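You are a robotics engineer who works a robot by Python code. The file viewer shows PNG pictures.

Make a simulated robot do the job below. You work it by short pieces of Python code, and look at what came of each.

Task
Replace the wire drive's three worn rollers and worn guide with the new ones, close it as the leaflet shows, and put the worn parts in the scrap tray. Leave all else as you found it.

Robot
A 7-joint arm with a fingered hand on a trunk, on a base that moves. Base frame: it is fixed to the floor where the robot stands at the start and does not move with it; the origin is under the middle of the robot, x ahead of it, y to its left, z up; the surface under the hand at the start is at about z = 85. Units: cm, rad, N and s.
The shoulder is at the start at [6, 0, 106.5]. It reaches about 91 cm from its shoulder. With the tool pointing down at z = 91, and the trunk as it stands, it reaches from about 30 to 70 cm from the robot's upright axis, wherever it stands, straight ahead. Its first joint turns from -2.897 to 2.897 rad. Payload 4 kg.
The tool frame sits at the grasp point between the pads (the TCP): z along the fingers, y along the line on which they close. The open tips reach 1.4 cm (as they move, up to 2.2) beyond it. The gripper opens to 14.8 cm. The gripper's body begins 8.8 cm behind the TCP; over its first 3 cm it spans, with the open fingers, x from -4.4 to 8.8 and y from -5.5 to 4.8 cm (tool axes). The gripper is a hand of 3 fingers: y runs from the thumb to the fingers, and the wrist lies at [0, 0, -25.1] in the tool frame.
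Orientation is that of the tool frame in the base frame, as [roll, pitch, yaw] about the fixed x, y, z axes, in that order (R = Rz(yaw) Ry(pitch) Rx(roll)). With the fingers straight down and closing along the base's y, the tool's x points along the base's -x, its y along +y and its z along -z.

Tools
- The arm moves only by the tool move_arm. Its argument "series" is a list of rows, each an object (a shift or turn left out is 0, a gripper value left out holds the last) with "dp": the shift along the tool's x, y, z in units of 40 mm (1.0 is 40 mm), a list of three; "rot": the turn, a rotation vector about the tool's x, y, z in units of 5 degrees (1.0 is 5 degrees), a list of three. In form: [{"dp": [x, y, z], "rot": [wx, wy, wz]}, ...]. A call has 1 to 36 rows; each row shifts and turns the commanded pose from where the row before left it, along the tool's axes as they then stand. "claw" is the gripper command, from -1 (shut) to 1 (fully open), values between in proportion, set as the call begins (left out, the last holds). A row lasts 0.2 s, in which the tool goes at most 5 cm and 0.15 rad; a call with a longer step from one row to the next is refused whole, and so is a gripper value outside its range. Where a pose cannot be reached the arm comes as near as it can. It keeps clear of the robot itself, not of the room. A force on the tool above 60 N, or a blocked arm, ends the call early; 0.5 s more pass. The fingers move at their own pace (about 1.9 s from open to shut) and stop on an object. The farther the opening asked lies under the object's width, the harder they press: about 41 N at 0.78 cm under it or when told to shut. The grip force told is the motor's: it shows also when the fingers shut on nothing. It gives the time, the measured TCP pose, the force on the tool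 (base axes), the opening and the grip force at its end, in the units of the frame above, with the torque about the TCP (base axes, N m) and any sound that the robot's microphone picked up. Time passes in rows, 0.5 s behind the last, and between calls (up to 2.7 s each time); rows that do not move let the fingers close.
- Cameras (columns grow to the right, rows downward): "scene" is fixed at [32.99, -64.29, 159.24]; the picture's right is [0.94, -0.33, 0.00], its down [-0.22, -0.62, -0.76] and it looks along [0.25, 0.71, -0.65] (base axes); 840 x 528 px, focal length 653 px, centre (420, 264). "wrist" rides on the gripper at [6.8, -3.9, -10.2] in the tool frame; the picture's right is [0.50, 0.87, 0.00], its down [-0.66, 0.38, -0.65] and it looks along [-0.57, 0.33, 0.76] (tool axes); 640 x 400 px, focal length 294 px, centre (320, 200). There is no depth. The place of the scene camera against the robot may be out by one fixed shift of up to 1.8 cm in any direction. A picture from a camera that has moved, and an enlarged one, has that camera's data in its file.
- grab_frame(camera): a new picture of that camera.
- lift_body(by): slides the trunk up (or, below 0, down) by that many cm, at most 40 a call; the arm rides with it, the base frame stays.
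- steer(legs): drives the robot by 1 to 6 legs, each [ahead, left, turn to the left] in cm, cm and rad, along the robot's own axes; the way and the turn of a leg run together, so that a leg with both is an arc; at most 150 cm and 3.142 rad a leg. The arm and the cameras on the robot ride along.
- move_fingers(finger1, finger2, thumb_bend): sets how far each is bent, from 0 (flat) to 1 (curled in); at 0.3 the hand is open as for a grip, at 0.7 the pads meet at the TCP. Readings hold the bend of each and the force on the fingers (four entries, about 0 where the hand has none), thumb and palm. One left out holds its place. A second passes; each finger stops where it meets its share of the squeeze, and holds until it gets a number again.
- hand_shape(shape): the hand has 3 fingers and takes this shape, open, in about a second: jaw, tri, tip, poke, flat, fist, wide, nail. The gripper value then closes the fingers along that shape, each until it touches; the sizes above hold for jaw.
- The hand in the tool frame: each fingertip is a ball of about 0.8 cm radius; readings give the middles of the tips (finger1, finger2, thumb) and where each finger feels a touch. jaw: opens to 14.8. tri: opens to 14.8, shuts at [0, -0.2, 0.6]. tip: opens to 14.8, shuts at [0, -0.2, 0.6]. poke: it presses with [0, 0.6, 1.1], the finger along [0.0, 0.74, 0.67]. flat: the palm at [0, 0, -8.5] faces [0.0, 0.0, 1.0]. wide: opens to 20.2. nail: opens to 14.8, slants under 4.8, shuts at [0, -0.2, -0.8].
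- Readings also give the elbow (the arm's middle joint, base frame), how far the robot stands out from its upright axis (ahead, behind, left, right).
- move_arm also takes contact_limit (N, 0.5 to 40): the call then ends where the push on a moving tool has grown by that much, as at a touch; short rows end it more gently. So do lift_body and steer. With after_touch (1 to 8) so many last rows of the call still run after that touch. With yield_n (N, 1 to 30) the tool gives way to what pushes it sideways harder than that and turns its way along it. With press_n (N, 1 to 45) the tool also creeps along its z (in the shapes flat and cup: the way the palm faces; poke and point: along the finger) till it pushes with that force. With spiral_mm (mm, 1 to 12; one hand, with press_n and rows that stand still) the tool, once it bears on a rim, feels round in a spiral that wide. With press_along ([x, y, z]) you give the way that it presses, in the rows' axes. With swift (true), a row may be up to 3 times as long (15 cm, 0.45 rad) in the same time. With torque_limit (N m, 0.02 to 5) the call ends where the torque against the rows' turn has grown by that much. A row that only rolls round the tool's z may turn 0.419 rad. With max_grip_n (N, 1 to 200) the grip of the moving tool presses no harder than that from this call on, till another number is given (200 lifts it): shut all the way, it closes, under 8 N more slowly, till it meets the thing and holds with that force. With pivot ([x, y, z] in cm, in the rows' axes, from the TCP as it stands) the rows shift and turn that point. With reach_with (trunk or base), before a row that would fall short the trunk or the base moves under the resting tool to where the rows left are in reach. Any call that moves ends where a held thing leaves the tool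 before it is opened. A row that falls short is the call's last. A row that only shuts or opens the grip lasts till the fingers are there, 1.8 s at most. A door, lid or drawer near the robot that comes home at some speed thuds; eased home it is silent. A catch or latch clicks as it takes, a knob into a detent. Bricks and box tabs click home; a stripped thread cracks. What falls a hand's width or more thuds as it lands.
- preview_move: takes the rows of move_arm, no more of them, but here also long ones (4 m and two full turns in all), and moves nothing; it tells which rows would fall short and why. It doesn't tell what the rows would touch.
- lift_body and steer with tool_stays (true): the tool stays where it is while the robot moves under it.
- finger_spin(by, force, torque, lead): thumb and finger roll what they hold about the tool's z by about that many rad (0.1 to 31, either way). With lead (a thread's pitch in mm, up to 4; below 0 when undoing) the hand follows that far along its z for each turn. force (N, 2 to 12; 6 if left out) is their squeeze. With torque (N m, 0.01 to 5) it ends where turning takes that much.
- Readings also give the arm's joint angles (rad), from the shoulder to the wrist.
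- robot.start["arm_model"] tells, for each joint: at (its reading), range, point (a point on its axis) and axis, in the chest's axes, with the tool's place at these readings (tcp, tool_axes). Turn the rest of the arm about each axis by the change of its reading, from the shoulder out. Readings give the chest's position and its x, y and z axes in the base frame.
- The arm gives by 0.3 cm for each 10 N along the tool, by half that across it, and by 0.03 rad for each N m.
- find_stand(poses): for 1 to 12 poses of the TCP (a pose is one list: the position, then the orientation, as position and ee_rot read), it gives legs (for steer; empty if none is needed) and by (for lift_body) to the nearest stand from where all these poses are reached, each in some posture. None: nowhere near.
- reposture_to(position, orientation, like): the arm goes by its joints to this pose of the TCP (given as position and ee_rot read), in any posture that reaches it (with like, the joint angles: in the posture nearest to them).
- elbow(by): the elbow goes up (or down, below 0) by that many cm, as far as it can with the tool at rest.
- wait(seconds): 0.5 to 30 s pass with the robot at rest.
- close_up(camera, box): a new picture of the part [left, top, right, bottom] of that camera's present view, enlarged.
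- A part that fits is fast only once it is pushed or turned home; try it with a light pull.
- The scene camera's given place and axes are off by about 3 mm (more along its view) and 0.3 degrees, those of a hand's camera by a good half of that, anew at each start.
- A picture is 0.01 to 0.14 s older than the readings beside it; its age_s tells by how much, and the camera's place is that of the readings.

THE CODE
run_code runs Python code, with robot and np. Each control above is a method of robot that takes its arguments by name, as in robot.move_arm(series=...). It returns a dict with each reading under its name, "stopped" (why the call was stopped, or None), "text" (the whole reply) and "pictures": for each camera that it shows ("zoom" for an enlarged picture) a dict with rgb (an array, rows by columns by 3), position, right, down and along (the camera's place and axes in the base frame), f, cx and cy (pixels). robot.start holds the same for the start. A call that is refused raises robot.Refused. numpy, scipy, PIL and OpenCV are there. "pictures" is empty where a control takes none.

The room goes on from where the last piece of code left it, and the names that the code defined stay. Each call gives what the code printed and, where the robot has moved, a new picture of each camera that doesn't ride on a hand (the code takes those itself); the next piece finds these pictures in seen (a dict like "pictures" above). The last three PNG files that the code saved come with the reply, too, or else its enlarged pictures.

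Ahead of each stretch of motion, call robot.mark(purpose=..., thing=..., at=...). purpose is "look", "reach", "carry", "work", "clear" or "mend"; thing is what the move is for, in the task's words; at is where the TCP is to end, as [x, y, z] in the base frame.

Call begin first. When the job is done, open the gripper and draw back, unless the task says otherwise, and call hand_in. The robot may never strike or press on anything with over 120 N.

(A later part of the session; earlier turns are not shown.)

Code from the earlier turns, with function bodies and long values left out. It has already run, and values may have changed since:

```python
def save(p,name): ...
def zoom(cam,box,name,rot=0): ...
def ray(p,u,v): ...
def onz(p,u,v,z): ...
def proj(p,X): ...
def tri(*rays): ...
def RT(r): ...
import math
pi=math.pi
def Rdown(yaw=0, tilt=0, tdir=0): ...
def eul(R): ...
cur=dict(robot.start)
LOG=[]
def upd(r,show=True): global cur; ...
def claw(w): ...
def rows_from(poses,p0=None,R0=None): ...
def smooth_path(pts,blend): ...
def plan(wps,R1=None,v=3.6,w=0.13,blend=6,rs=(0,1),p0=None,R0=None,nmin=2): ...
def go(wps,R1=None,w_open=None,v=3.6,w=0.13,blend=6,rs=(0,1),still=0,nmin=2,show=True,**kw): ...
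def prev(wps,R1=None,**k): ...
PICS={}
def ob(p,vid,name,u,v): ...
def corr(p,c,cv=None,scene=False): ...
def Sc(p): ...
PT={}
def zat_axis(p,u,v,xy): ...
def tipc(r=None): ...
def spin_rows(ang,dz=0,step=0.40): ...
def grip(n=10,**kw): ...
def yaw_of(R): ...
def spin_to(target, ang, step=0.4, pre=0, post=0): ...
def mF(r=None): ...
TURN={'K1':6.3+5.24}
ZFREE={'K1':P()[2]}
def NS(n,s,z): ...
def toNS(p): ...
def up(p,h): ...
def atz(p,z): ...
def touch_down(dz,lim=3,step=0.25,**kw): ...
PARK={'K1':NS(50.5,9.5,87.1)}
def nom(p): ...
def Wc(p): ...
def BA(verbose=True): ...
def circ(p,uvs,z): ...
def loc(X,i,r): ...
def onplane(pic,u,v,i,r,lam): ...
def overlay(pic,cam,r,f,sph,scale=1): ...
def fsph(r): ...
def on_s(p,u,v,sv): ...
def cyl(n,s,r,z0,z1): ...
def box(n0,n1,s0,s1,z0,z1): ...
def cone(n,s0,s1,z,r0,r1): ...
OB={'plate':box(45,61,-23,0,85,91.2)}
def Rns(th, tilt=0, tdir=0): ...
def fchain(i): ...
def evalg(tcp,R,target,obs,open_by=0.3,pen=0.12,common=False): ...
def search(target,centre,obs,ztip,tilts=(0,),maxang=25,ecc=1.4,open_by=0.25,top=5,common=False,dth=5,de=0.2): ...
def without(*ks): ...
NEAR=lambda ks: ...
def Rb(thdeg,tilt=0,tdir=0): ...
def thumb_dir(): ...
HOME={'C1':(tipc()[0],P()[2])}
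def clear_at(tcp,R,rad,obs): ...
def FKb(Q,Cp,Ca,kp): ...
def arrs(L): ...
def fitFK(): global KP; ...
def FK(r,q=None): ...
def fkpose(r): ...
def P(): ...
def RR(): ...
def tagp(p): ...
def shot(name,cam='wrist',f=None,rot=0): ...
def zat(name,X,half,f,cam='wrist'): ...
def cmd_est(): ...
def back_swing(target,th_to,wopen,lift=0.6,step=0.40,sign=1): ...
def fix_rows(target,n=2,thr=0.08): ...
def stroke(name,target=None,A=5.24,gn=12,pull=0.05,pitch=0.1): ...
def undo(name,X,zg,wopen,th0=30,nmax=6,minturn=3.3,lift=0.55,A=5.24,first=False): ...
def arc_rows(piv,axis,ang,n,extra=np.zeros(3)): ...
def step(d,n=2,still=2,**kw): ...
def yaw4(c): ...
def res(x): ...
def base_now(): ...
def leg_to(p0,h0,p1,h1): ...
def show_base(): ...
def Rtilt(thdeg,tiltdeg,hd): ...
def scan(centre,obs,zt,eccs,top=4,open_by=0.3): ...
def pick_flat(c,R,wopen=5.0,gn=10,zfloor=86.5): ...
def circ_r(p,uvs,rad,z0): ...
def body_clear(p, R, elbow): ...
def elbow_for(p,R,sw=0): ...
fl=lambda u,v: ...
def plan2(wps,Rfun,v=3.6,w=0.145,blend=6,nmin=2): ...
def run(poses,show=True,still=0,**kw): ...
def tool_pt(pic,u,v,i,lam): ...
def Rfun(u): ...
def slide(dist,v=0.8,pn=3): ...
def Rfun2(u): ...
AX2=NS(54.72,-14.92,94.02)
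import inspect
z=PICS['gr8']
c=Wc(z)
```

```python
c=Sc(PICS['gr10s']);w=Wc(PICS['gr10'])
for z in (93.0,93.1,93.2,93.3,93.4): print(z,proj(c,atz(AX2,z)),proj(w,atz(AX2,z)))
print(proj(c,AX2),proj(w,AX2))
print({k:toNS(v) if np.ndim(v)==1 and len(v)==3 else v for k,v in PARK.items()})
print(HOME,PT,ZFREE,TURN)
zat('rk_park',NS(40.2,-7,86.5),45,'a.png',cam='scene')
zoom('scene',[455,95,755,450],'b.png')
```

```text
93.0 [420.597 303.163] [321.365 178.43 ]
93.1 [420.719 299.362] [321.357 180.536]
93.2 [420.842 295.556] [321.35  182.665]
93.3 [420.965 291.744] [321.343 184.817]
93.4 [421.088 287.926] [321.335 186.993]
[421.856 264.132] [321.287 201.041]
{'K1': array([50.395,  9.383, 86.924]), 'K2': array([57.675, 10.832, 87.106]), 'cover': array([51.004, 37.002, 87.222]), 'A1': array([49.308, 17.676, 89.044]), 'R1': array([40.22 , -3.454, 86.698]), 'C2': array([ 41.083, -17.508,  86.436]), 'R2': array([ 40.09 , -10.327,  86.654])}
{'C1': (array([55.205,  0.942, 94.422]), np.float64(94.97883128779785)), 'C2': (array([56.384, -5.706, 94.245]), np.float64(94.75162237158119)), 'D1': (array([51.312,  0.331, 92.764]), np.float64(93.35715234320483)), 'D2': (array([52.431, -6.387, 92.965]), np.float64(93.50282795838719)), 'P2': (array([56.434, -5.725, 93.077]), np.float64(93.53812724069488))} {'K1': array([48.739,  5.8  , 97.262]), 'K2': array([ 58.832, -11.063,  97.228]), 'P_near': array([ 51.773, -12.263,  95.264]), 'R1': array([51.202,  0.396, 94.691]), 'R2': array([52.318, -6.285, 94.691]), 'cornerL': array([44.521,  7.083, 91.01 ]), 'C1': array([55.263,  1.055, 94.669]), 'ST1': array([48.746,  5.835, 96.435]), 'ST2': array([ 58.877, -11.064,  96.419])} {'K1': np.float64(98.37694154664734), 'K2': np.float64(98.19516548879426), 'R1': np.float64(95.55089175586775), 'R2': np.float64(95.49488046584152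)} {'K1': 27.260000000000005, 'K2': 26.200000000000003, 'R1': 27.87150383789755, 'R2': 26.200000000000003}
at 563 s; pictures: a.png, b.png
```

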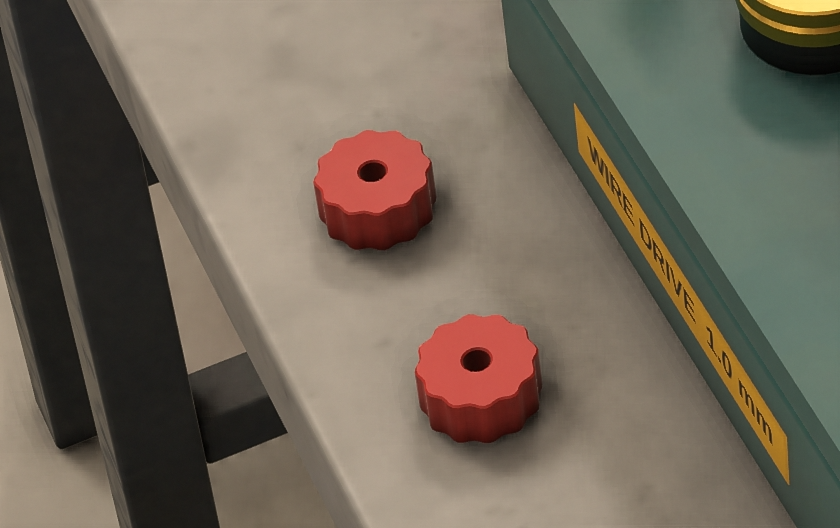

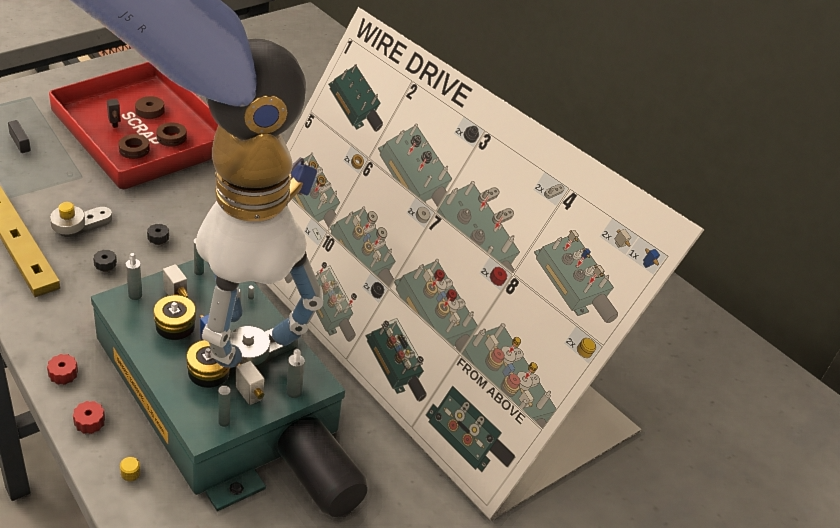

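```python
for i,l in enumerate(LOG):
    t=l.get('text','')
    ex=[x for x in t.split('\n') if any(k in x.lower() for k in('roll','torque','sound','click','spin','stroke'))]
    if ex or abs(l['moment'][2])>0.06: print(i,l.get('t'),toNS(np.array(l['position'])),l['moment'],l['force'],l['gripper_width'],l['finger_force'],l['stopped'],ex)
c=Sc(PICS['rk_park'])
print('R1',toNS(onz(c,372,170.5,86.55)),'R2',toNS(onz(c,476.5,359,86.55)))
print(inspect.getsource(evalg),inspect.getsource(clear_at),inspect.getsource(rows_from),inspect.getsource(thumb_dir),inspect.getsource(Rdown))
print(OB)
print(cur['joint angles'],thumb_dir())
```

```text
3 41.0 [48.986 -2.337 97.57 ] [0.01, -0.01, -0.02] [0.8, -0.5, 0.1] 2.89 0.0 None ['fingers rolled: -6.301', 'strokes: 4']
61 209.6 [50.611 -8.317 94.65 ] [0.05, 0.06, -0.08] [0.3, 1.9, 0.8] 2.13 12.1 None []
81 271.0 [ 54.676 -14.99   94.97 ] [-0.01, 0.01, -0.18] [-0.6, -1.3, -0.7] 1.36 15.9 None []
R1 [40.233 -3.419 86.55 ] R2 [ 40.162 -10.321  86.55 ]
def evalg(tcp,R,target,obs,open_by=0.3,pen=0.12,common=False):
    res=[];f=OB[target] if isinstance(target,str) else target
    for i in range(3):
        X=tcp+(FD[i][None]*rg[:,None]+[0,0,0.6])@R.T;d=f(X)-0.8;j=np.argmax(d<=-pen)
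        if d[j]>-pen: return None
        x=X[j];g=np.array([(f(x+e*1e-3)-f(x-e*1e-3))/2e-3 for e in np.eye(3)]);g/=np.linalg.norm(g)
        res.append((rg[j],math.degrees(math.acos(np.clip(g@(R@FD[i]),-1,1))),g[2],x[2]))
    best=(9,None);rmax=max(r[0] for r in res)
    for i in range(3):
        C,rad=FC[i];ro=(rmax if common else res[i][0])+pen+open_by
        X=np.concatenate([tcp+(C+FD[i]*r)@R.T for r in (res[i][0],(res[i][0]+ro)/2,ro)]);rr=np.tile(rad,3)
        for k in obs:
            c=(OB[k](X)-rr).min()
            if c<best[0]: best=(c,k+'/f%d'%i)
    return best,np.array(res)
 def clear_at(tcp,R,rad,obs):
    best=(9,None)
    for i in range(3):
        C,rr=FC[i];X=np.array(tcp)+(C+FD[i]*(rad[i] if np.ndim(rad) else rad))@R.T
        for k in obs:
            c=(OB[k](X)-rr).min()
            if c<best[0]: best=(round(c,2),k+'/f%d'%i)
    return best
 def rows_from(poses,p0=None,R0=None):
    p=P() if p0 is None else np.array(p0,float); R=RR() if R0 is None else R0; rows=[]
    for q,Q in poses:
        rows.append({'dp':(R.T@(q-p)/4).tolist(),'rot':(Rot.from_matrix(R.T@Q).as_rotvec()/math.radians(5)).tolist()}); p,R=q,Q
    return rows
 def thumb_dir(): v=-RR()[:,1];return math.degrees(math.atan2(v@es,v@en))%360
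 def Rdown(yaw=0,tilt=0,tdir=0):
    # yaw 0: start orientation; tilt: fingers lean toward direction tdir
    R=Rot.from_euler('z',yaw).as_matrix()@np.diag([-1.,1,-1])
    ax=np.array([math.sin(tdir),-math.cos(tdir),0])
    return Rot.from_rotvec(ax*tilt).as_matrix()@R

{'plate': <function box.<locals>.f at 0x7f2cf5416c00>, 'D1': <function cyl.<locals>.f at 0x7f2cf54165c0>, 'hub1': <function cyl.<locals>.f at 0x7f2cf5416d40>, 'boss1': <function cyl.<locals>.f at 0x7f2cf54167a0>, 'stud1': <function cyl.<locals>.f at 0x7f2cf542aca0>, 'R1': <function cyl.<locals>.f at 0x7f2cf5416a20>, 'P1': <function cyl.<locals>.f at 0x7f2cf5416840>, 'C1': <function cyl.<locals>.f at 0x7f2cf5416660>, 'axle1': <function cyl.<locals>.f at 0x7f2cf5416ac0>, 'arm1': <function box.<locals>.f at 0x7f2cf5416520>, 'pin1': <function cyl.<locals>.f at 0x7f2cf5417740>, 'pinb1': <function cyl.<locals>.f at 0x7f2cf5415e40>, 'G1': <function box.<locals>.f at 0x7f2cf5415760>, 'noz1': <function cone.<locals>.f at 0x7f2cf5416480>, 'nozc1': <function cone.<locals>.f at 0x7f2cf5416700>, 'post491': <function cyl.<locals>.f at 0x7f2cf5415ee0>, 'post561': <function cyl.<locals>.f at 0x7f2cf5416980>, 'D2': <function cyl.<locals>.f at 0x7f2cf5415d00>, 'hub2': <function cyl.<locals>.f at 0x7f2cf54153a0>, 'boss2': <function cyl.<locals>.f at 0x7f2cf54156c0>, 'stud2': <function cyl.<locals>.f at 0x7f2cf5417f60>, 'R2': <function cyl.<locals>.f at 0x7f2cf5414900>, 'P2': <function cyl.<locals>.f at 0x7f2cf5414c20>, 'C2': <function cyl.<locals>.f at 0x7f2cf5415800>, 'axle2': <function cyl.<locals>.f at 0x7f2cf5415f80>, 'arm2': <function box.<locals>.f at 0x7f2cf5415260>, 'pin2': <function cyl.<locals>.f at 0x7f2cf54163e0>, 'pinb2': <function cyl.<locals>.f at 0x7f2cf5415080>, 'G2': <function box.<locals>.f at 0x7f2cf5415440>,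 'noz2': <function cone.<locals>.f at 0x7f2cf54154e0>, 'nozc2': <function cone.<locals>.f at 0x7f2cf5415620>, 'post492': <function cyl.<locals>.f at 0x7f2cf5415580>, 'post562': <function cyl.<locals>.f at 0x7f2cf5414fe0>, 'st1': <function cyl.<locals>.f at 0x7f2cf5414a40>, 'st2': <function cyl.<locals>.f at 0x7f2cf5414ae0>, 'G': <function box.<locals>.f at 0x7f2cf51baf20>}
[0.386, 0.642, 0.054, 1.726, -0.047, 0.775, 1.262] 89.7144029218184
at 563 s; pictures: none, as the robot has not moved
```

```python
def zposes(wps,th_to,v=3.0,w=0.3,blend=4,rs=(0,1),nmin=2,p0=None):
    p0=P() if p0 is None else p0
    th0=thumb_dir()
    if th0>345 and th_to<100: th0-=360
    pts=smooth_path([p0]+list(wps),blend);s=np.r_[0,np.cumsum(np.linalg.norm(np.diff(pts,axis=0),axis=1))];L=max(s[-1],1e-6)
    A=abs(math.radians(th_to-th0))
    for n in range(nmin,400):
        k=min(3,n/2);sp=np.minimum(1,np.minimum((np.arange(n)+0.75)/k,(n-np.arange(n)-0.25)/k));u=np.cumsum(sp)/sp.sum()
        f=np.clip((u-rs[0])/(rs[1]-rs[0]),0,1)
        if np.max(np.diff(np.r_[0,u]))*L<=v and np.max(np.diff(np.r_[0,f]))*A<=w: break
    return [(np.array([np.interp(ui*L,s,pts[:,j]) for j in range(3)]),Rb(th0+(th_to-th0)*fi)) for ui,fi in zip(u,f)]
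def goz(wps,th_to,w_open=None,still=0,show=True,v=3.0,w=0.3,blend=4,rs=(0,1),nmin=2,**kw):
    rows=rows_from(zposes(wps,th_to,v,w,blend,rs,nmin))
    for r in rows[1:]: r['rot'][0]=r['rot'][1]=0.0
    if np.linalg.norm(rows[0]['rot'])*math.radians(5)>0.149:
        rows[0]['rot'][0]=rows[0]['rot'][1]=0.0
    rows+=[{}]*still
    if w_open is not None: kw['claw']=claw(w_open)
    while rows:
        r=upd(robot.move_arm(series=rows[:36],**kw),show);rows=rows[36:]
        if r['stopped']: break
    return r
KR2=NS(40.16,-10.32,86.55);KR1=NS(40.23,-3.42,86.55)
robot.mark(purpose='reach',thing='red knob (right drive roller)',at=atz(KR2,86.75).tolist())
p=P()
r=goz([atz(p,99.5),atz(KR2,99.5),atz(KR2,88.6)],180,v=2.6,blend=3,rs=(0.13,0.68),still=1)
print(toNS(P()),thumb_dir())
zat('kr2',KR2,110,'a.png');zat('kr2s',KR2,35,'b.png',cam='scene')
```

```text
Traceback (most recent call last):
  File "code119", line 26, in <module>
    r=goz([atz(p,99.5),atz(KR2,99.5),atz(KR2,88.6)],180,v=2.6,blend=3,rs=(0.13,0.68),still=1)
  File "code119", line 20, in goz
    r=upd(robot.move_arm(series=rows[:36],**kw),show);rows=rows[36:]
          ~~~~~~~~~~~~~~^^^^^^^^^^^^^^^^^^^^^^^
Refused: row 4 steps farther than a row can; nothing moved
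at 563 s; pictures: scene
```

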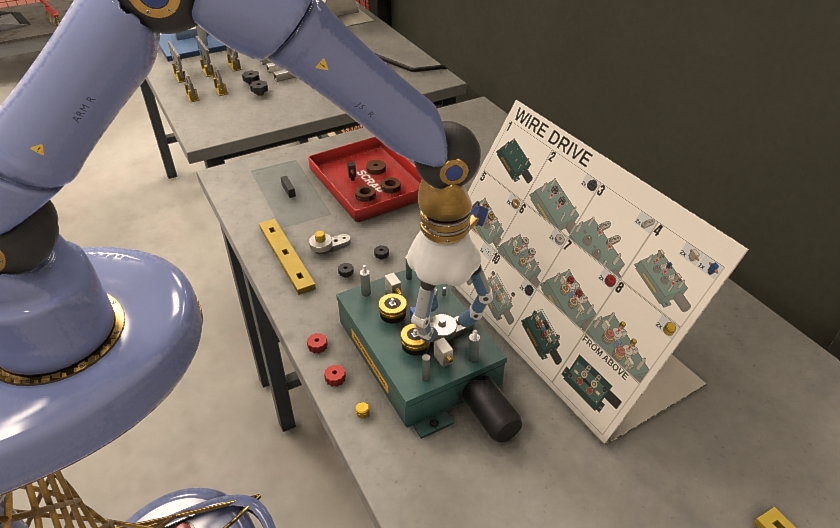

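```python
goz.__defaults__=(None,0,True,3.0,0.145,4,(0,1),2)
p=P()
r=goz([atz(p,99.5),atz(KR2,99.5),atz(KR2,88.6)],180,v=2.6,blend=3,rs=(0.12,0.8),still=1)
print(toNS(P()),thumb_dir())
zat('kr2',KR2,110,'a.png');zat('kr2s',KR2,35,'b.png',cam='scene')
```

```text
t 567.3 pos [41.18, -3.65, 88.55] rot [-3.136, -0.001, 1.741] F [0.6, -0.5, -0.3] M [-0.02, 0.01, -0.02] w 4.27 gf 0.1 stop None
    ["joints allow a turn about the tool's z of: [4.538, -3.665]"]
[ 39.948 -10.376  88.492] 180.2446473246638
at 567 s; pictures: scene, a.png, b.png
```

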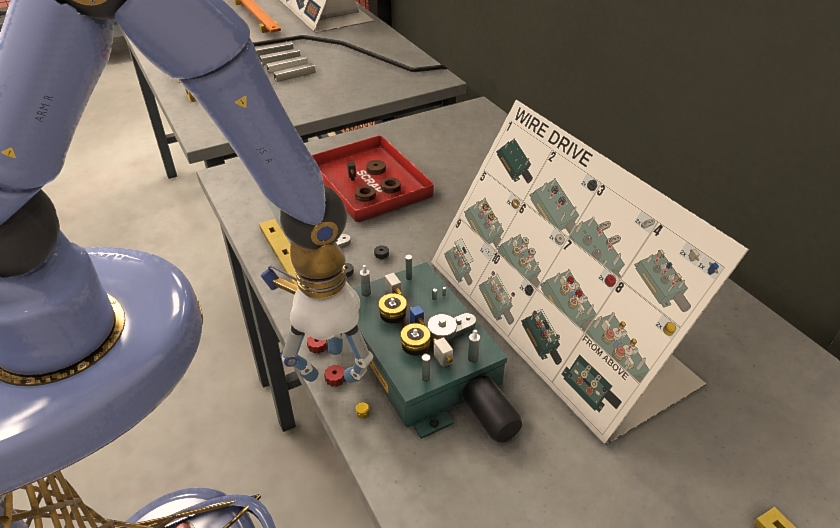

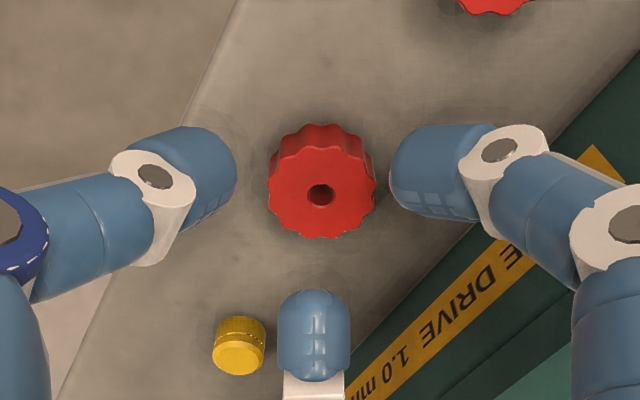

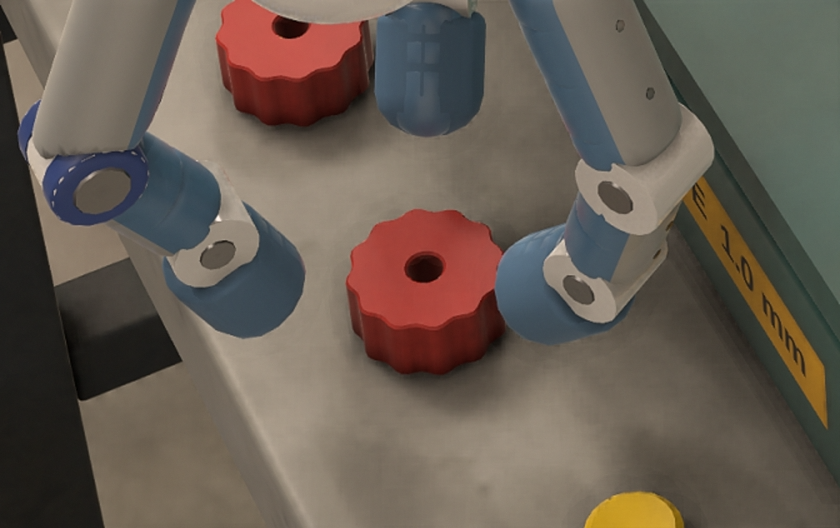

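```python
X,e=tri(ray(Wc(PICS['kr2']),321,194),ray(Sc(PICS['kr2s']),424.5,267));print(toNS(X),e)
print(toNS(onz(Wc(PICS['kr2']),321,194,86.55)),toNS(onz(Sc(PICS['kr2s']),424.5,267,86.55)),tipc())
tg=atz(X,86.75)
go([atz(X,87.6),tg],Rb(180),v=0.7,blend=0.6,nmin=3,still=1)
print(toNS(P()))
r=upd(robot.move_arm(series=fix_rows(tg),claw=-1,max_grip_n=10))
print(toNS(P()),toNS(tipc()[0]),tipc()[1:],cur['finger forces'])
zat('kr2g',KR2,110,'a.png');zat('kr2gs',KR2,35,'b.png',cam='scene')
```

```text
[ 40.13  -10.221  86.392] [0.052, 0.052]
[ 40.024 -10.133  86.55 ] [ 40.145 -10.334  86.55 ] (array([41.094, -3.642, 87.915]), array([ 0.001, -0.016]), np.float64(2.9539594423465214))
t 568.6 pos [41.35, -3.43, 86.73] rot [3.138, 0.003, 1.741] F [0.3, -0.5, -0.1] M [-0.02, 0.04, 0.0] w 4.27 gf 0.0 stop None
    ["joints allow a turn about the tool's z of: [4.538, -3.84]"]
[ 40.188 -10.22   86.721]
t 569.9 pos [41.37, -3.42, 86.7] rot [3.138, 0.003, 1.741] F [0.0, -0.5, 0.2] M [0.0, 0.0, -0.01] w 2.4 gf 6.9 stop None
    ['mean force: [0.28, -0.09, -0.07]', 'touch: [[1.2, 0.68, 0.61], [-1.35, 0.78, 0.58], [-0.08, -1.28, 0.6]]', "joints allow a turn about the tool's z of: [4.538, -3.84]"]
[ 40.203 -10.217  86.699] [ 40.322 -10.284  86.133] (array([-0.067,  0.116]), np.float64(1.9677209726120373)) [5.7, 5.8, 0.0, 0.0, 6.0, 0.0]
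at 570 s; pictures: scene, a.png, b.png
```

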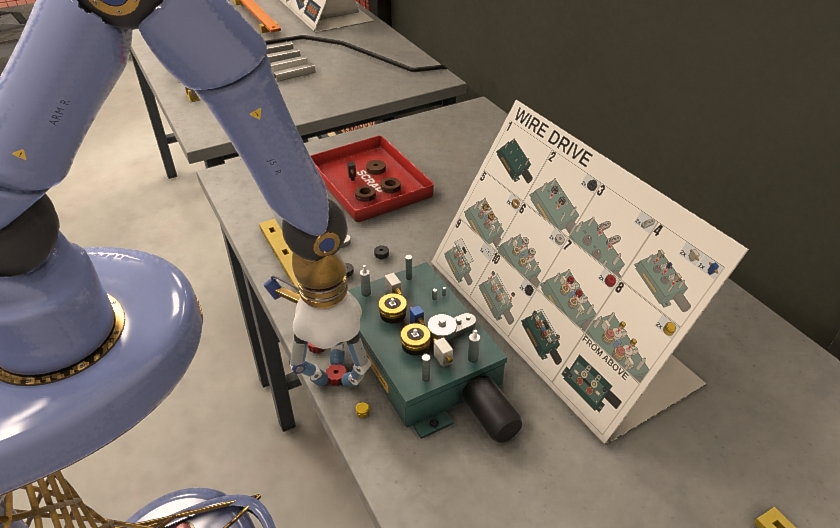

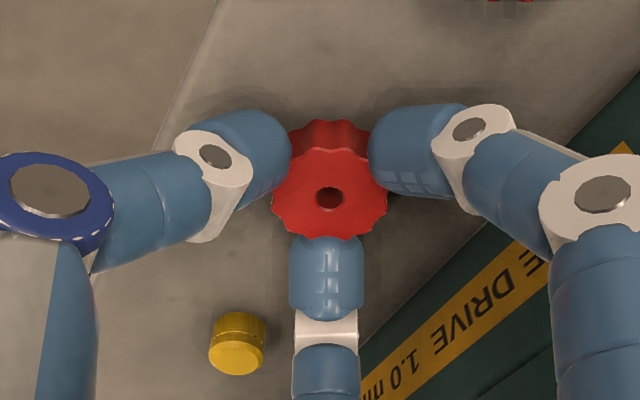

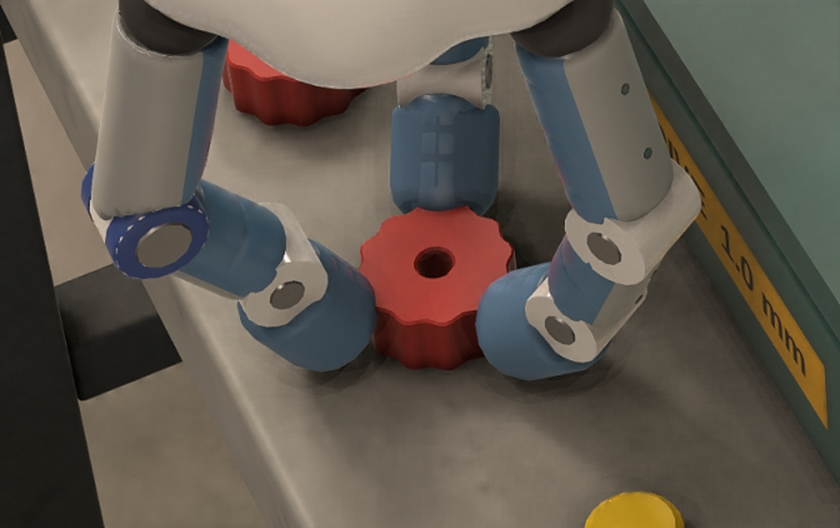

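```python
X,e=tri(ray(Wc(PICS['kr2g']),330,197.5),ray(Sc(PICS['kr2gs']),434.5,262));print(toNS(X),e,RR().T@(X-P()))
off=X-P()
SD2=NS(50.57,-14.88,94.05);SD1=NS(50.57,-8.08,94.05)
print('stud2 scene',toNS(onz(Sc(PICS['gr8s']),220,341.5,94.05)),'stud1 scene',toNS(onz(Sc(PICS['gr8s']),49,109,94.05)))
tg=atz(SD2-off,97.9)
robot.mark(purpose='carry',thing='red knob onto the right stud',at=atz(tg,95.5).tolist())
r=go([atz(P(),99.8),atz(tg,99.8),tg],Rb(180),v=2.6,blend=2.5,still=2)
print(toNS(P()),toNS(tg),tipc()[1:])
zat('kr2h',atz(SD2,95.5),90,'a.png');zat('kr2hs',atz(SD2,95.5),35,'b.png',cam='scene')
```

```text
[ 40.36  -10.223  86.429] [0.026, 0.026] [-0.007  0.156  0.271]
stud2 scene [ 50.582 -14.884  94.05 ] stud1 scene [50.587 -8.102 94.05 ]
t 573.0 pos [52.2, -6.48, 98.04] rot [3.136, 0.002, 1.732] F [-0.7, -0.3, -0.8] M [0.01, 0.0, 0.04] w 2.47 gf 9.5 stop None
    ['mean force: [-0.31, -0.21, -0.49]', 'touch: [[1.28, 0.69, 0.48], [-1.22, 0.82, 0.46], [0.07, -1.35, 0.44]]', "joints allow a turn about the tool's z of: [4.189, -3.491]"]
[ 50.385 -14.996  98.022] [ 50.413 -14.873  97.9  ] (array([0.003, 0.136]), np.float64(1.8961154640863829))
at 573 s; pictures: scene, a.png, b.png
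```

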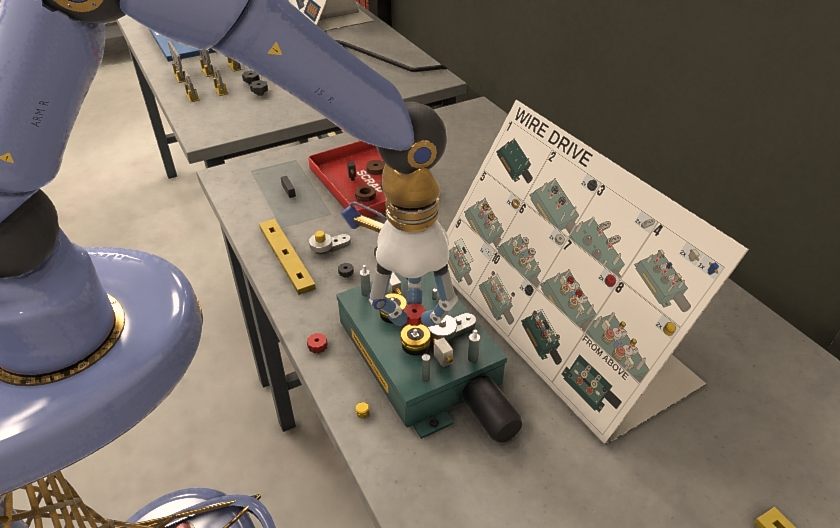

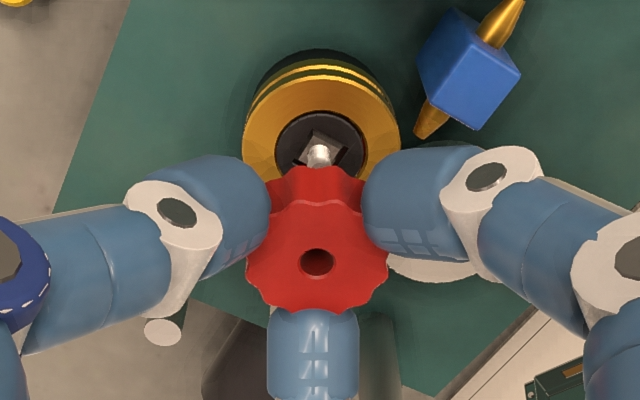

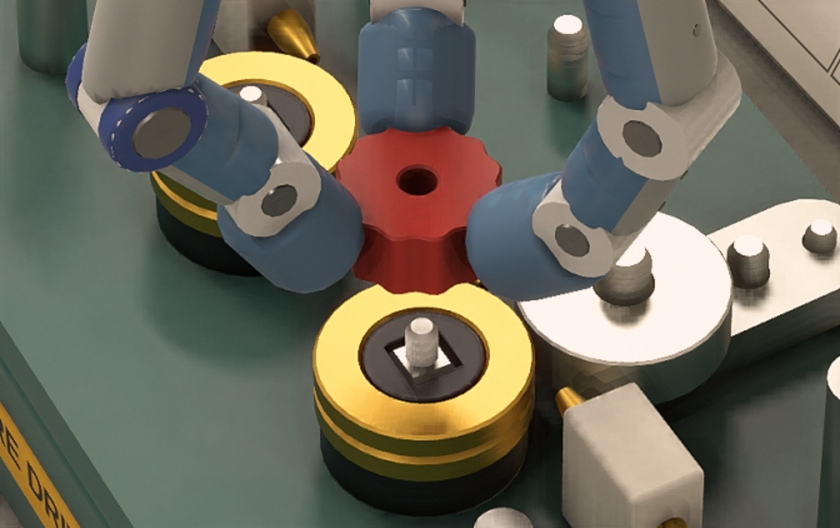

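```python
def xy_of(*obs):
    # horizontal place from the lateral parts of two views (height free)
    A=[];b=[]
    for c,u,v in obs:
        o,d=ray(c,u,v);n=np.array([-d[1],d[0]]);n/=np.linalg.norm(n);A.append(n);b.append(n@o[:2])
    xy=np.linalg.lstsq(np.array(A),np.array(b),rcond=None)[0]
    zs=[zat_axis(c,u,v,xy)[2] for c,u,v in obs]
    return np.r_[xy,np.mean(zs)],zs
w=Wc(PICS['kr2h']);s=Sc(PICS['kr2hs'])
B,zb=xy_of((w,316,262),(s,417,180));S,zs=xy_of((w,319,155),(s,422,325))
print(toNS(B),zb,toNS(S),zs,toNS(S-B))
d=S-B;d[2]=0
tg=atz(P()+d,96.15)
go([atz(tg,97.0),tg],Rb(180),v=0.7,blend=0.6,nmin=3,still=2)
print(toNS(P()),toNS(tg))
zat('kr2i',atz(SD2,95.5),90,'a.png');zat('kr2is',atz(SD2,95.5),35,'b.png',cam='scene')
```

```text
[ 50.457 -14.951  97.808] [np.float64(97.76033520269365), np.float64(97.85643441011302)] [ 50.566 -14.896  93.73 ] [np.float64(93.35054750798108), np.float64(94.10902851888025)] [ 0.109  0.055 -4.079]
t 574.3 pos [52.26, -6.32, 96.18] rot [-3.139, -0.005, 1.735] F [-0.6, 0.5, -0.5] M [0.02, 0.02, -0.03] w 2.47 gf 9.8 stop None
    ['mean force: [-0.21, 0.08, -0.5]', 'touch: [[1.38, 0.68, 0.51], [-1.2, 0.84, 0.52], [0.02, -1.24, 0.61]]', "joints allow a turn about the tool's z of: [4.189, -3.491]"]
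[ 50.466 -14.86   96.145] [ 50.493 -14.941  96.15 ]
at 574 s; pictures: scene, a.png, b.png
```

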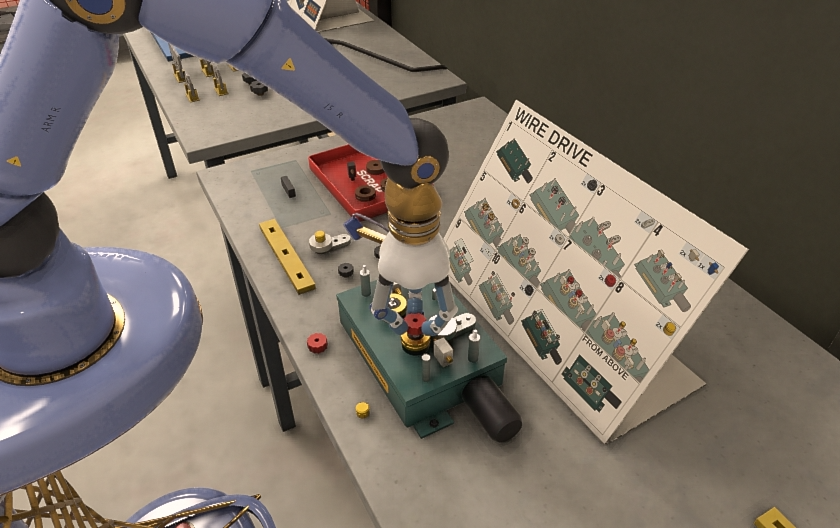

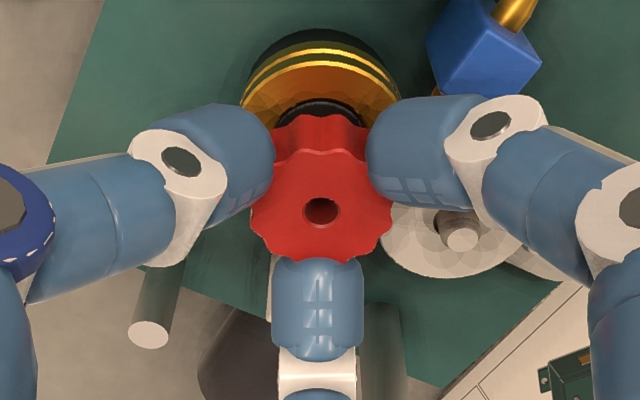

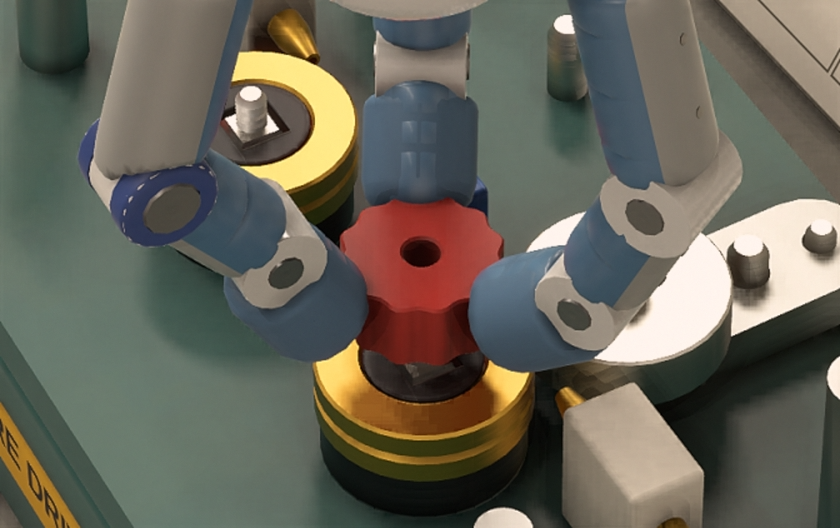

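```python
w=Wc(PICS['kr2i']);s=Sc(PICS['kr2is'])
B,zb=xy_of((w,321,210),(s,419.5,252));S2,_=xy_of((w,321,150),(s,422,325));print(toNS(B),zb,toNS(S2),toNS(S2-B),'top-TCP',B[2]-P()[2])
r=touch_down(1.1,2.0,step=0.12)
print(toNS(P()),toNS(mF()),cur['fingertips'],cur['finger forces'],tipc()[1:])
zat('kr2j',atz(SD2,95.5),90,'a.png');zat('kr2js',atz(SD2,95.5),35,'b.png',cam='scene')
```

```text
[ 50.56  -14.831  95.898] [np.float64(95.88061307883216), np.float64(95.91493193749976)] [ 50.589 -14.851  93.814] [ 0.03  -0.02  -2.083] top-TCP -0.24697216318284632
t 576.7 pos [52.3, -6.42, 95.41] rot [-3.139, -0.005, 1.735] F [-0.5, 0.1, -1.8] M [-0.05, 0.01, -0.02] w 2.51 gf 10.0 stop stopped in row 9: the force on the tool changed by as much as was asked; the commanded pose now lies on the row's line, as far along as the tool got
    ['touch: [[1.22, 0.65, 0.52], [-1.29, 0.7, 0.54], [0.01, -1.26, 0.55]]', "joints allow a turn about the tool's z of: [4.189, -3.491]", "stopped in row 9: the force on the tool changed by as much as was asked; the commanded pose now lies on the row's line, as far along as the tool got"]
[ 50.475 -14.923  95.364] [-0.477  0.181 -1.8  ] [[1.67, 0.87, 0.43], [-1.68, 1.01, 0.6], [-0.05, -1.93, 0.48]] [8.3, 8.9, 0.0, 0.0, 9.0, 0.0] (array([-0.044, -0.005]), np.float64(1.924912865002009))
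at 577 s; pictures: scene, a.png, b.png
```

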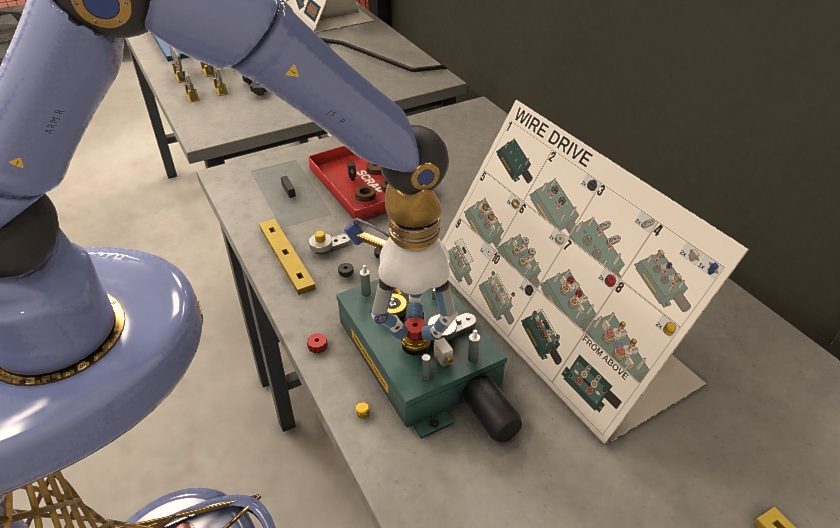

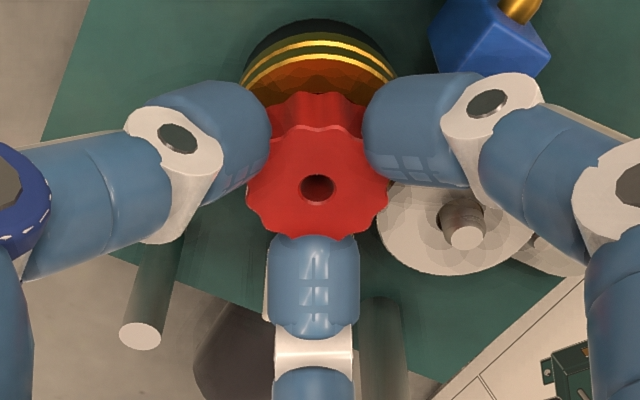

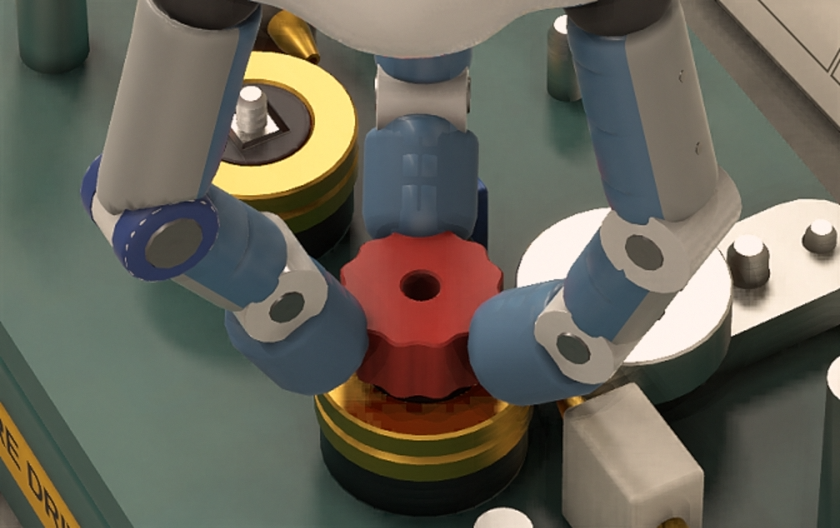

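```python
robot.mark(purpose='work',thing='screw the right red knob on',at=atz(SD2,94.95).tolist())
TIN={}
def tstroke(name,A,tl=0.15,push=0.03,pitch=0.1,still=2,step=0.40,**kw):
    z0=P()[2];th0=thumb_dir()
    r=upd(robot.move_arm(series=spin_rows(A,push+A/2/pi*pitch,step)+[{}]*still,torque_limit=tl,**kw),False)
    a=(th0-thumb_dir())%360
    if a>345: a-=360
    TIN[name]=TIN.get(name,0)+a/360
    print(name,'turned %.0f total %.2f'%(a,TIN[name]),'P',toNS(P()),'c',toNS(tipc()[0]),'dz %.2f'%(P()[2]-z0),'F',toNS(mF()),'M',cur['moment'],'w',cur['gripper_width'],'q7',cur['joint angles'][6],'tz',[t and t[2] for t in cur.get('touch',[])],r['stopped'])
    ex=[l for l in r['text'].split('\n') if 'sound' in l.lower() or 'hear' in l.lower() or 'click' in l.lower() or 'crack' in l.lower()]
    if ex: print(ex)
    return r
r=tstroke('R2',math.radians(165),0.15,push=0.03)
zat('kr2k',atz(SD2,95.5),90,'a.png');zat('kr2ks',atz(SD2,95.5),35,'b.png',cam='scene')
```

```text
R2 turned 166 total 0.46 P [ 50.549 -15.046  95.32 ] c [ 50.59  -15.066  94.804] dz -0.04 F [ 3.469  0.129 -2.16 ] M [-0.03, -0.05, 0.07] w 2.47 q7 2.292 tz [0.41, 0.43, 0.59] None
at 579 s; pictures: scene, a.png, b.png
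```

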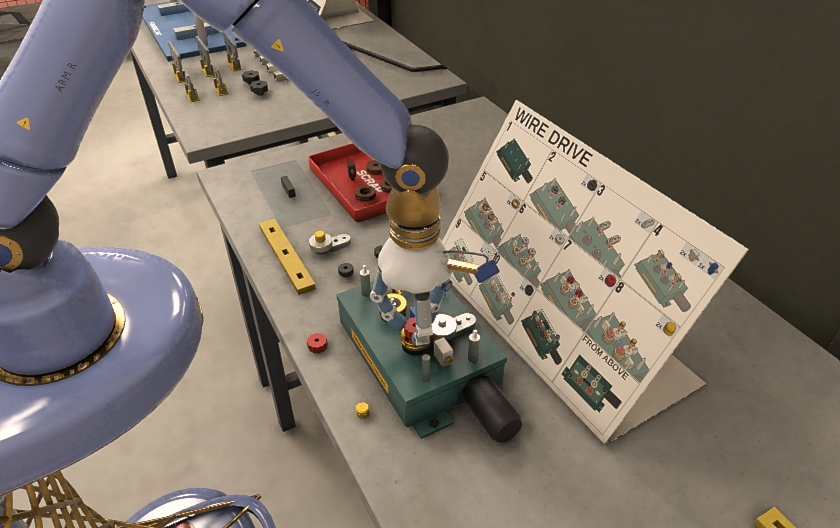

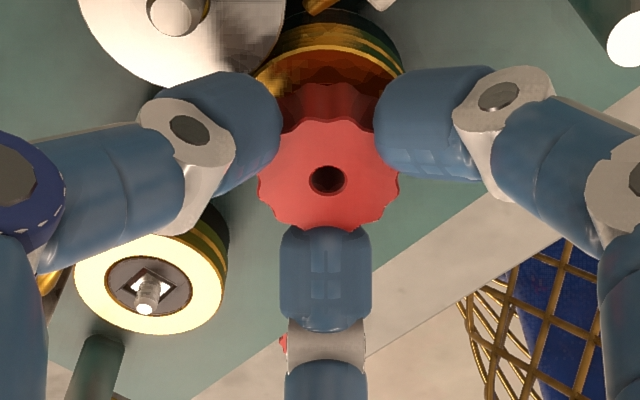

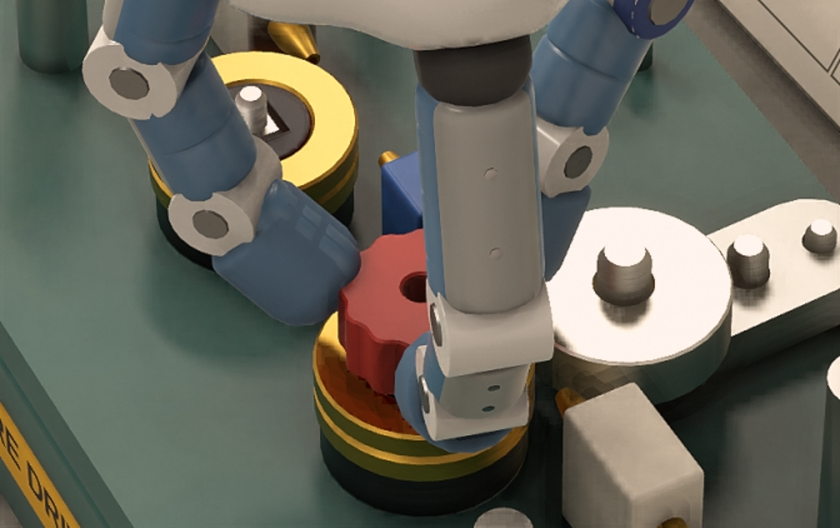

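```python
def regrip(tg,th=315,wopen=3.9,lift=0.55,gn=12):
    r=back_swing(tg,th,wopen,lift,sign=-1)
    if r['stopped']: print(r['text']);return r
    r=upd(robot.move_arm(series=fix_rows(tg),claw=-1,max_grip_n=gn),False)
    print('  grip P',toNS(P()),'c',toNS(tipc()[0]),'F',toNS(mF()),'w',cur['gripper_width'],'th %.0f'%thumb_dir(),'tz',[t and t[2] for t in cur.get('touch',[])],r['stopped'])
    return r
def knobz(name,X):
    z=zat(name,X,35,'b.png',cam='scene');return z
for i in range(2):
    tg=atz(SD2,95.32-0.1*TIN['R2'])
    r=regrip(tg)
    if r['stopped']: break
    r=tstroke('R2',math.radians(300),0.2,push=0.03)
    if r['stopped'] or abs(mF()[2])>6: break
zat('kr2l',atz(SD2,95.5),90,'a.png');zat('kr2ls',atz(SD2,95.5),35,'b.png',cam='scene')
```

```text
grip P [ 50.556 -14.773  95.204] c [ 50.509 -14.895  94.73 ] F [ 0.253 -0.488  0.28 ] w 2.44 th 316 tz [0.49, 0.47, 0.59] None
R2 turned 300 total 1.29 P [ 50.552 -14.881  95.091] c [ 50.524 -14.967  94.627] dz -0.11 F [-1.629 -2.526  0.26 ] M [-0.02, 0.02, 0.01] w 2.49 q7 2.244 tz [0.39, 0.53, 0.46] None
  grip P [ 50.479 -14.874  95.128] c [ 50.467 -14.835  94.495] F [-1.086 -1.643  1.   ] w 2.34 th 316 tz [0.75, 0.61, 0.69] None
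R2 turned 300 total 2.13 P [ 50.605 -14.889  95.005] c [ 50.666 -14.888  94.468] dz -0.12 F [-0.295 -0.671  0.48 ] M [-0.04, -0.02, 0.0] w 2.34 q7 2.241 tz [0.6, 0.5, 0.6] None
at 599 s; pictures: scene, a.png, b.png
```

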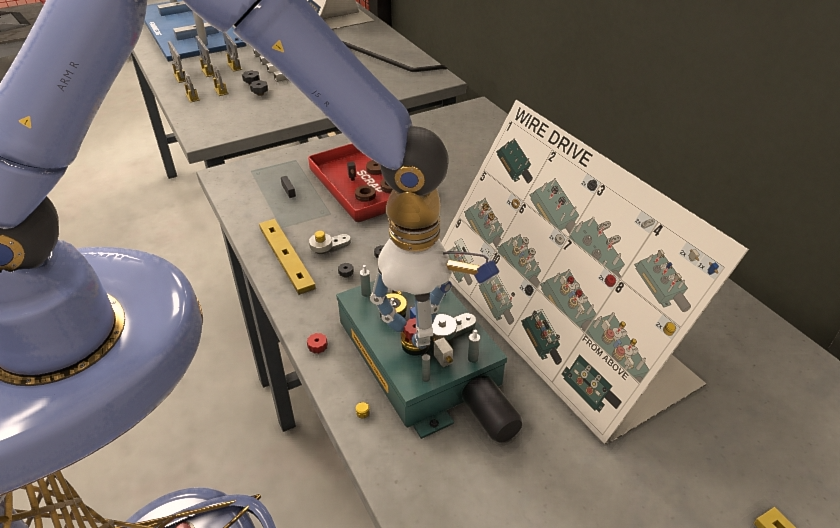

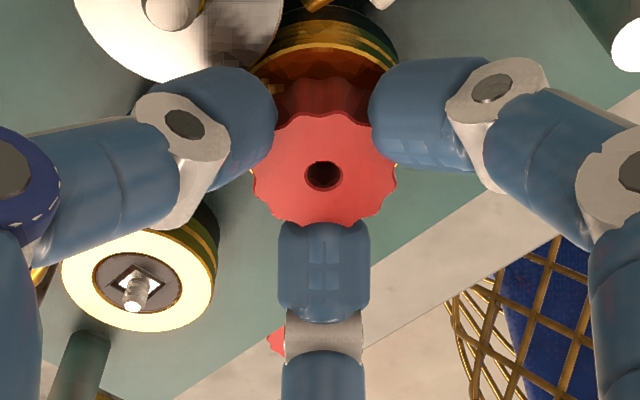

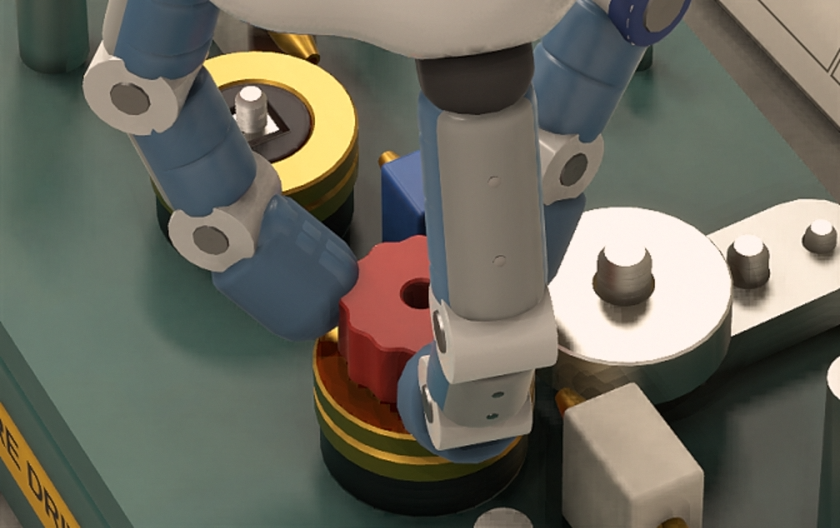

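```python
for i in range(3):
    tg=atz(SD2,max(94.97,95.33-0.1*TIN['R2']))
    r=regrip(tg)
    if r['stopped']: break
    slow=TIN['R2']+0.84>3.2
    r=tstroke('R2',math.radians(300),0.2,push=0.0,step=0.22 if slow else 0.4)
    if r['stopped'] or abs(mF()[2])>6 or abs(cur['moment'][2])>0.12: print(r['text']);break
zat('kr2m',atz(SD2,95.5),90,'a.png');zat('kr2ms',atz(SD2,95.5),35,'b.png',cam='scene')
```

```text
grip P [ 50.569 -14.916  95.101] c [ 50.562 -14.906  94.458] F [ 1.035 -1.694  1.   ] w 2.07 th 315 tz [0.67, 0.59, 0.68] None
R2 turned 300 total 2.96 P [ 50.596 -14.954  94.977] c [ 50.556 -14.92   94.4  ] dz -0.12 F [-0.301 -0.467  0.46 ] M [-0.03, 0.0, 0.05] w 2.23 q7 2.225 tz [0.64, 0.53, 0.51] None
  grip P [ 50.59  -14.93   95.029] c [ 50.497 -14.889  94.363] F [0.23  0.164 0.5  ] w 2.03 th 315 tz [0.67, 0.67, 0.7] None
R2 turned 300 total 3.80 P [ 50.63  -14.844  94.911] c [ 50.498 -14.869  94.334] dz -0.12 F [-0.725 -0.031  0.07 ] M [0.02, 0.07, 0.03] w 2.32 q7 2.204 tz [0.58, 0.48, 0.52] None
  grip P [ 50.573 -14.952  94.994] c [ 50.606 -14.948  94.404] F [ 1.677 -0.281  0.9  ] w 2.15 th 315 tz [0.68, 0.66, 0.64] None
R2 turned 99 total 4.07 P [ 50.564 -14.805  94.976] c [ 50.56  -14.944  94.39 ] dz -0.02 F [-0.114  1.134 -0.2  ] M [-0.02, 0.01, 0.26] w 2.22 q7 -0.726 tz [0.44, 0.61, 0.5] stopped in row 9: the torque grew by the amount asked; the commanded pose is now the measured one
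t: 628.2
position: [52.32, -6.27, 94.96]
ee_rot: [-3.139, 0.0, 2.361]
force: [-0.3, 1.1, -0.2]
moment: [-0.02, 0.01, 0.26]
gripper_width: 2.22
finger_force: 12.0
shape: tip
bend: [0.65, 0.64, 0.64]
finger forces: [10.8, 16.0, 0.1, 0.0, 13.0, 0.1]
fingertips: [[1.65, 0.68, 0.58], [-1.47, 1.27, 0.62], [-0.06, -2.0, 0.56]]
touch: [[1.21, 0.36, 0.44], [-1.25, 0.96, 0.61], [-0.06, -1.33, 0.5]]
joint angles: [0.688, 0.583, 0.398, 1.89, -0.332, 0.733, -0.726]
elbow: [27.88, -6.24, 142.2]
joints allow a turn about the tool's z of: [4.887, -2.793]
trunk travel left (down, up): [-59.1, -0.1]
robot x, y, heading: [3.41, 2.05, 0.164]
stands out: [53.3, 31.6, 33.3, 29.0]
chest position: [3.04, 2.27, 115.59]
chest axes: [[0.987, 0.1606, 0.0], [-0.1606, 0.987, -0.0002], [0.0, 0.0002, 1.0]]
stopped in row 9: the torque grew by the amount asked; the commanded pose is now the measured one
at 628 s; pictures: scene, a.png, b.png
```

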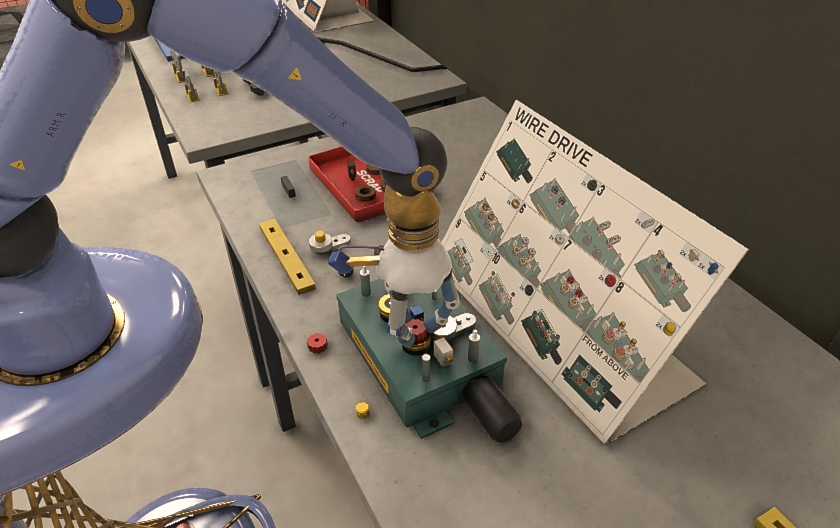

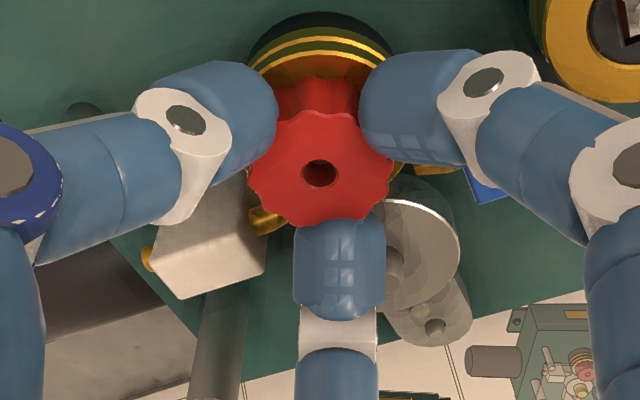

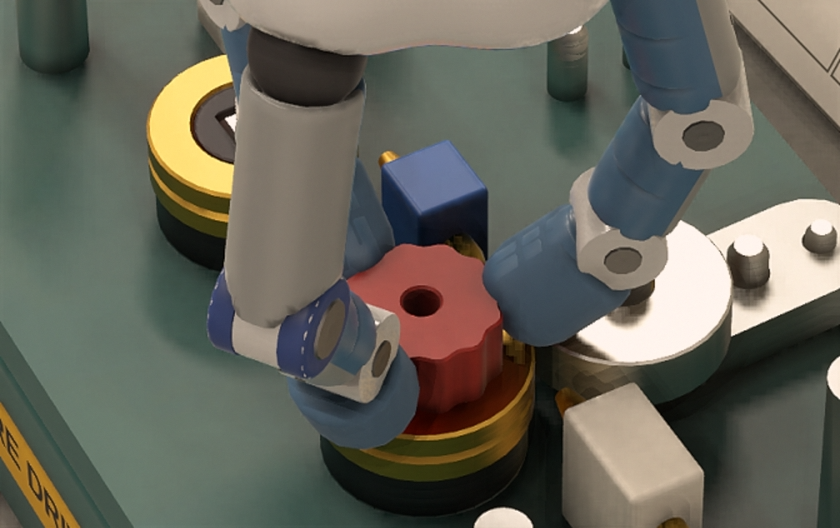

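```python
print('top',toNS(zat_axis(Sc(PICS['kr2ms']),421,300,SD2)))
robot.mark(purpose='clear',thing='right red knob',at=atz(P(),99).tolist())
r=upd(robot.move_arm(series=[{},{}],claw=claw(3.9)),False)
robot.mark(purpose='reach',thing='red knob (left drive roller)',at=atz(KR1,86.75).tolist())
p=P();KR1=NS(40.2,-3.33,86.5)
r=goz([atz(p,99.8),atz(KR1,99.8),atz(KR1,88.4)],180,v=2.6,blend=3,rs=(0.15,0.75),still=1)
print(toNS(P()),thumb_dir())
zat('kr1',KR1,110,'a.png');zat('kr1s',KR1,35,'b.png',cam='scene')
```

```text
top [ 50.56  -14.875  94.735]
t 632.7 pos [40.21, 3.36, 88.49] rot [-3.14, 0.001, 1.738] F [-0.1, -0.8, 0.3] M [0.0, 0.01, -0.03] w 3.73 gf 0.3 stop None
    ["joints allow a turn about the tool's z of: [4.363, -4.014]"]
[40.199 -3.258 88.464] 180.07914091751337
at 633 s; pictures: scene, a.png, b.png
```

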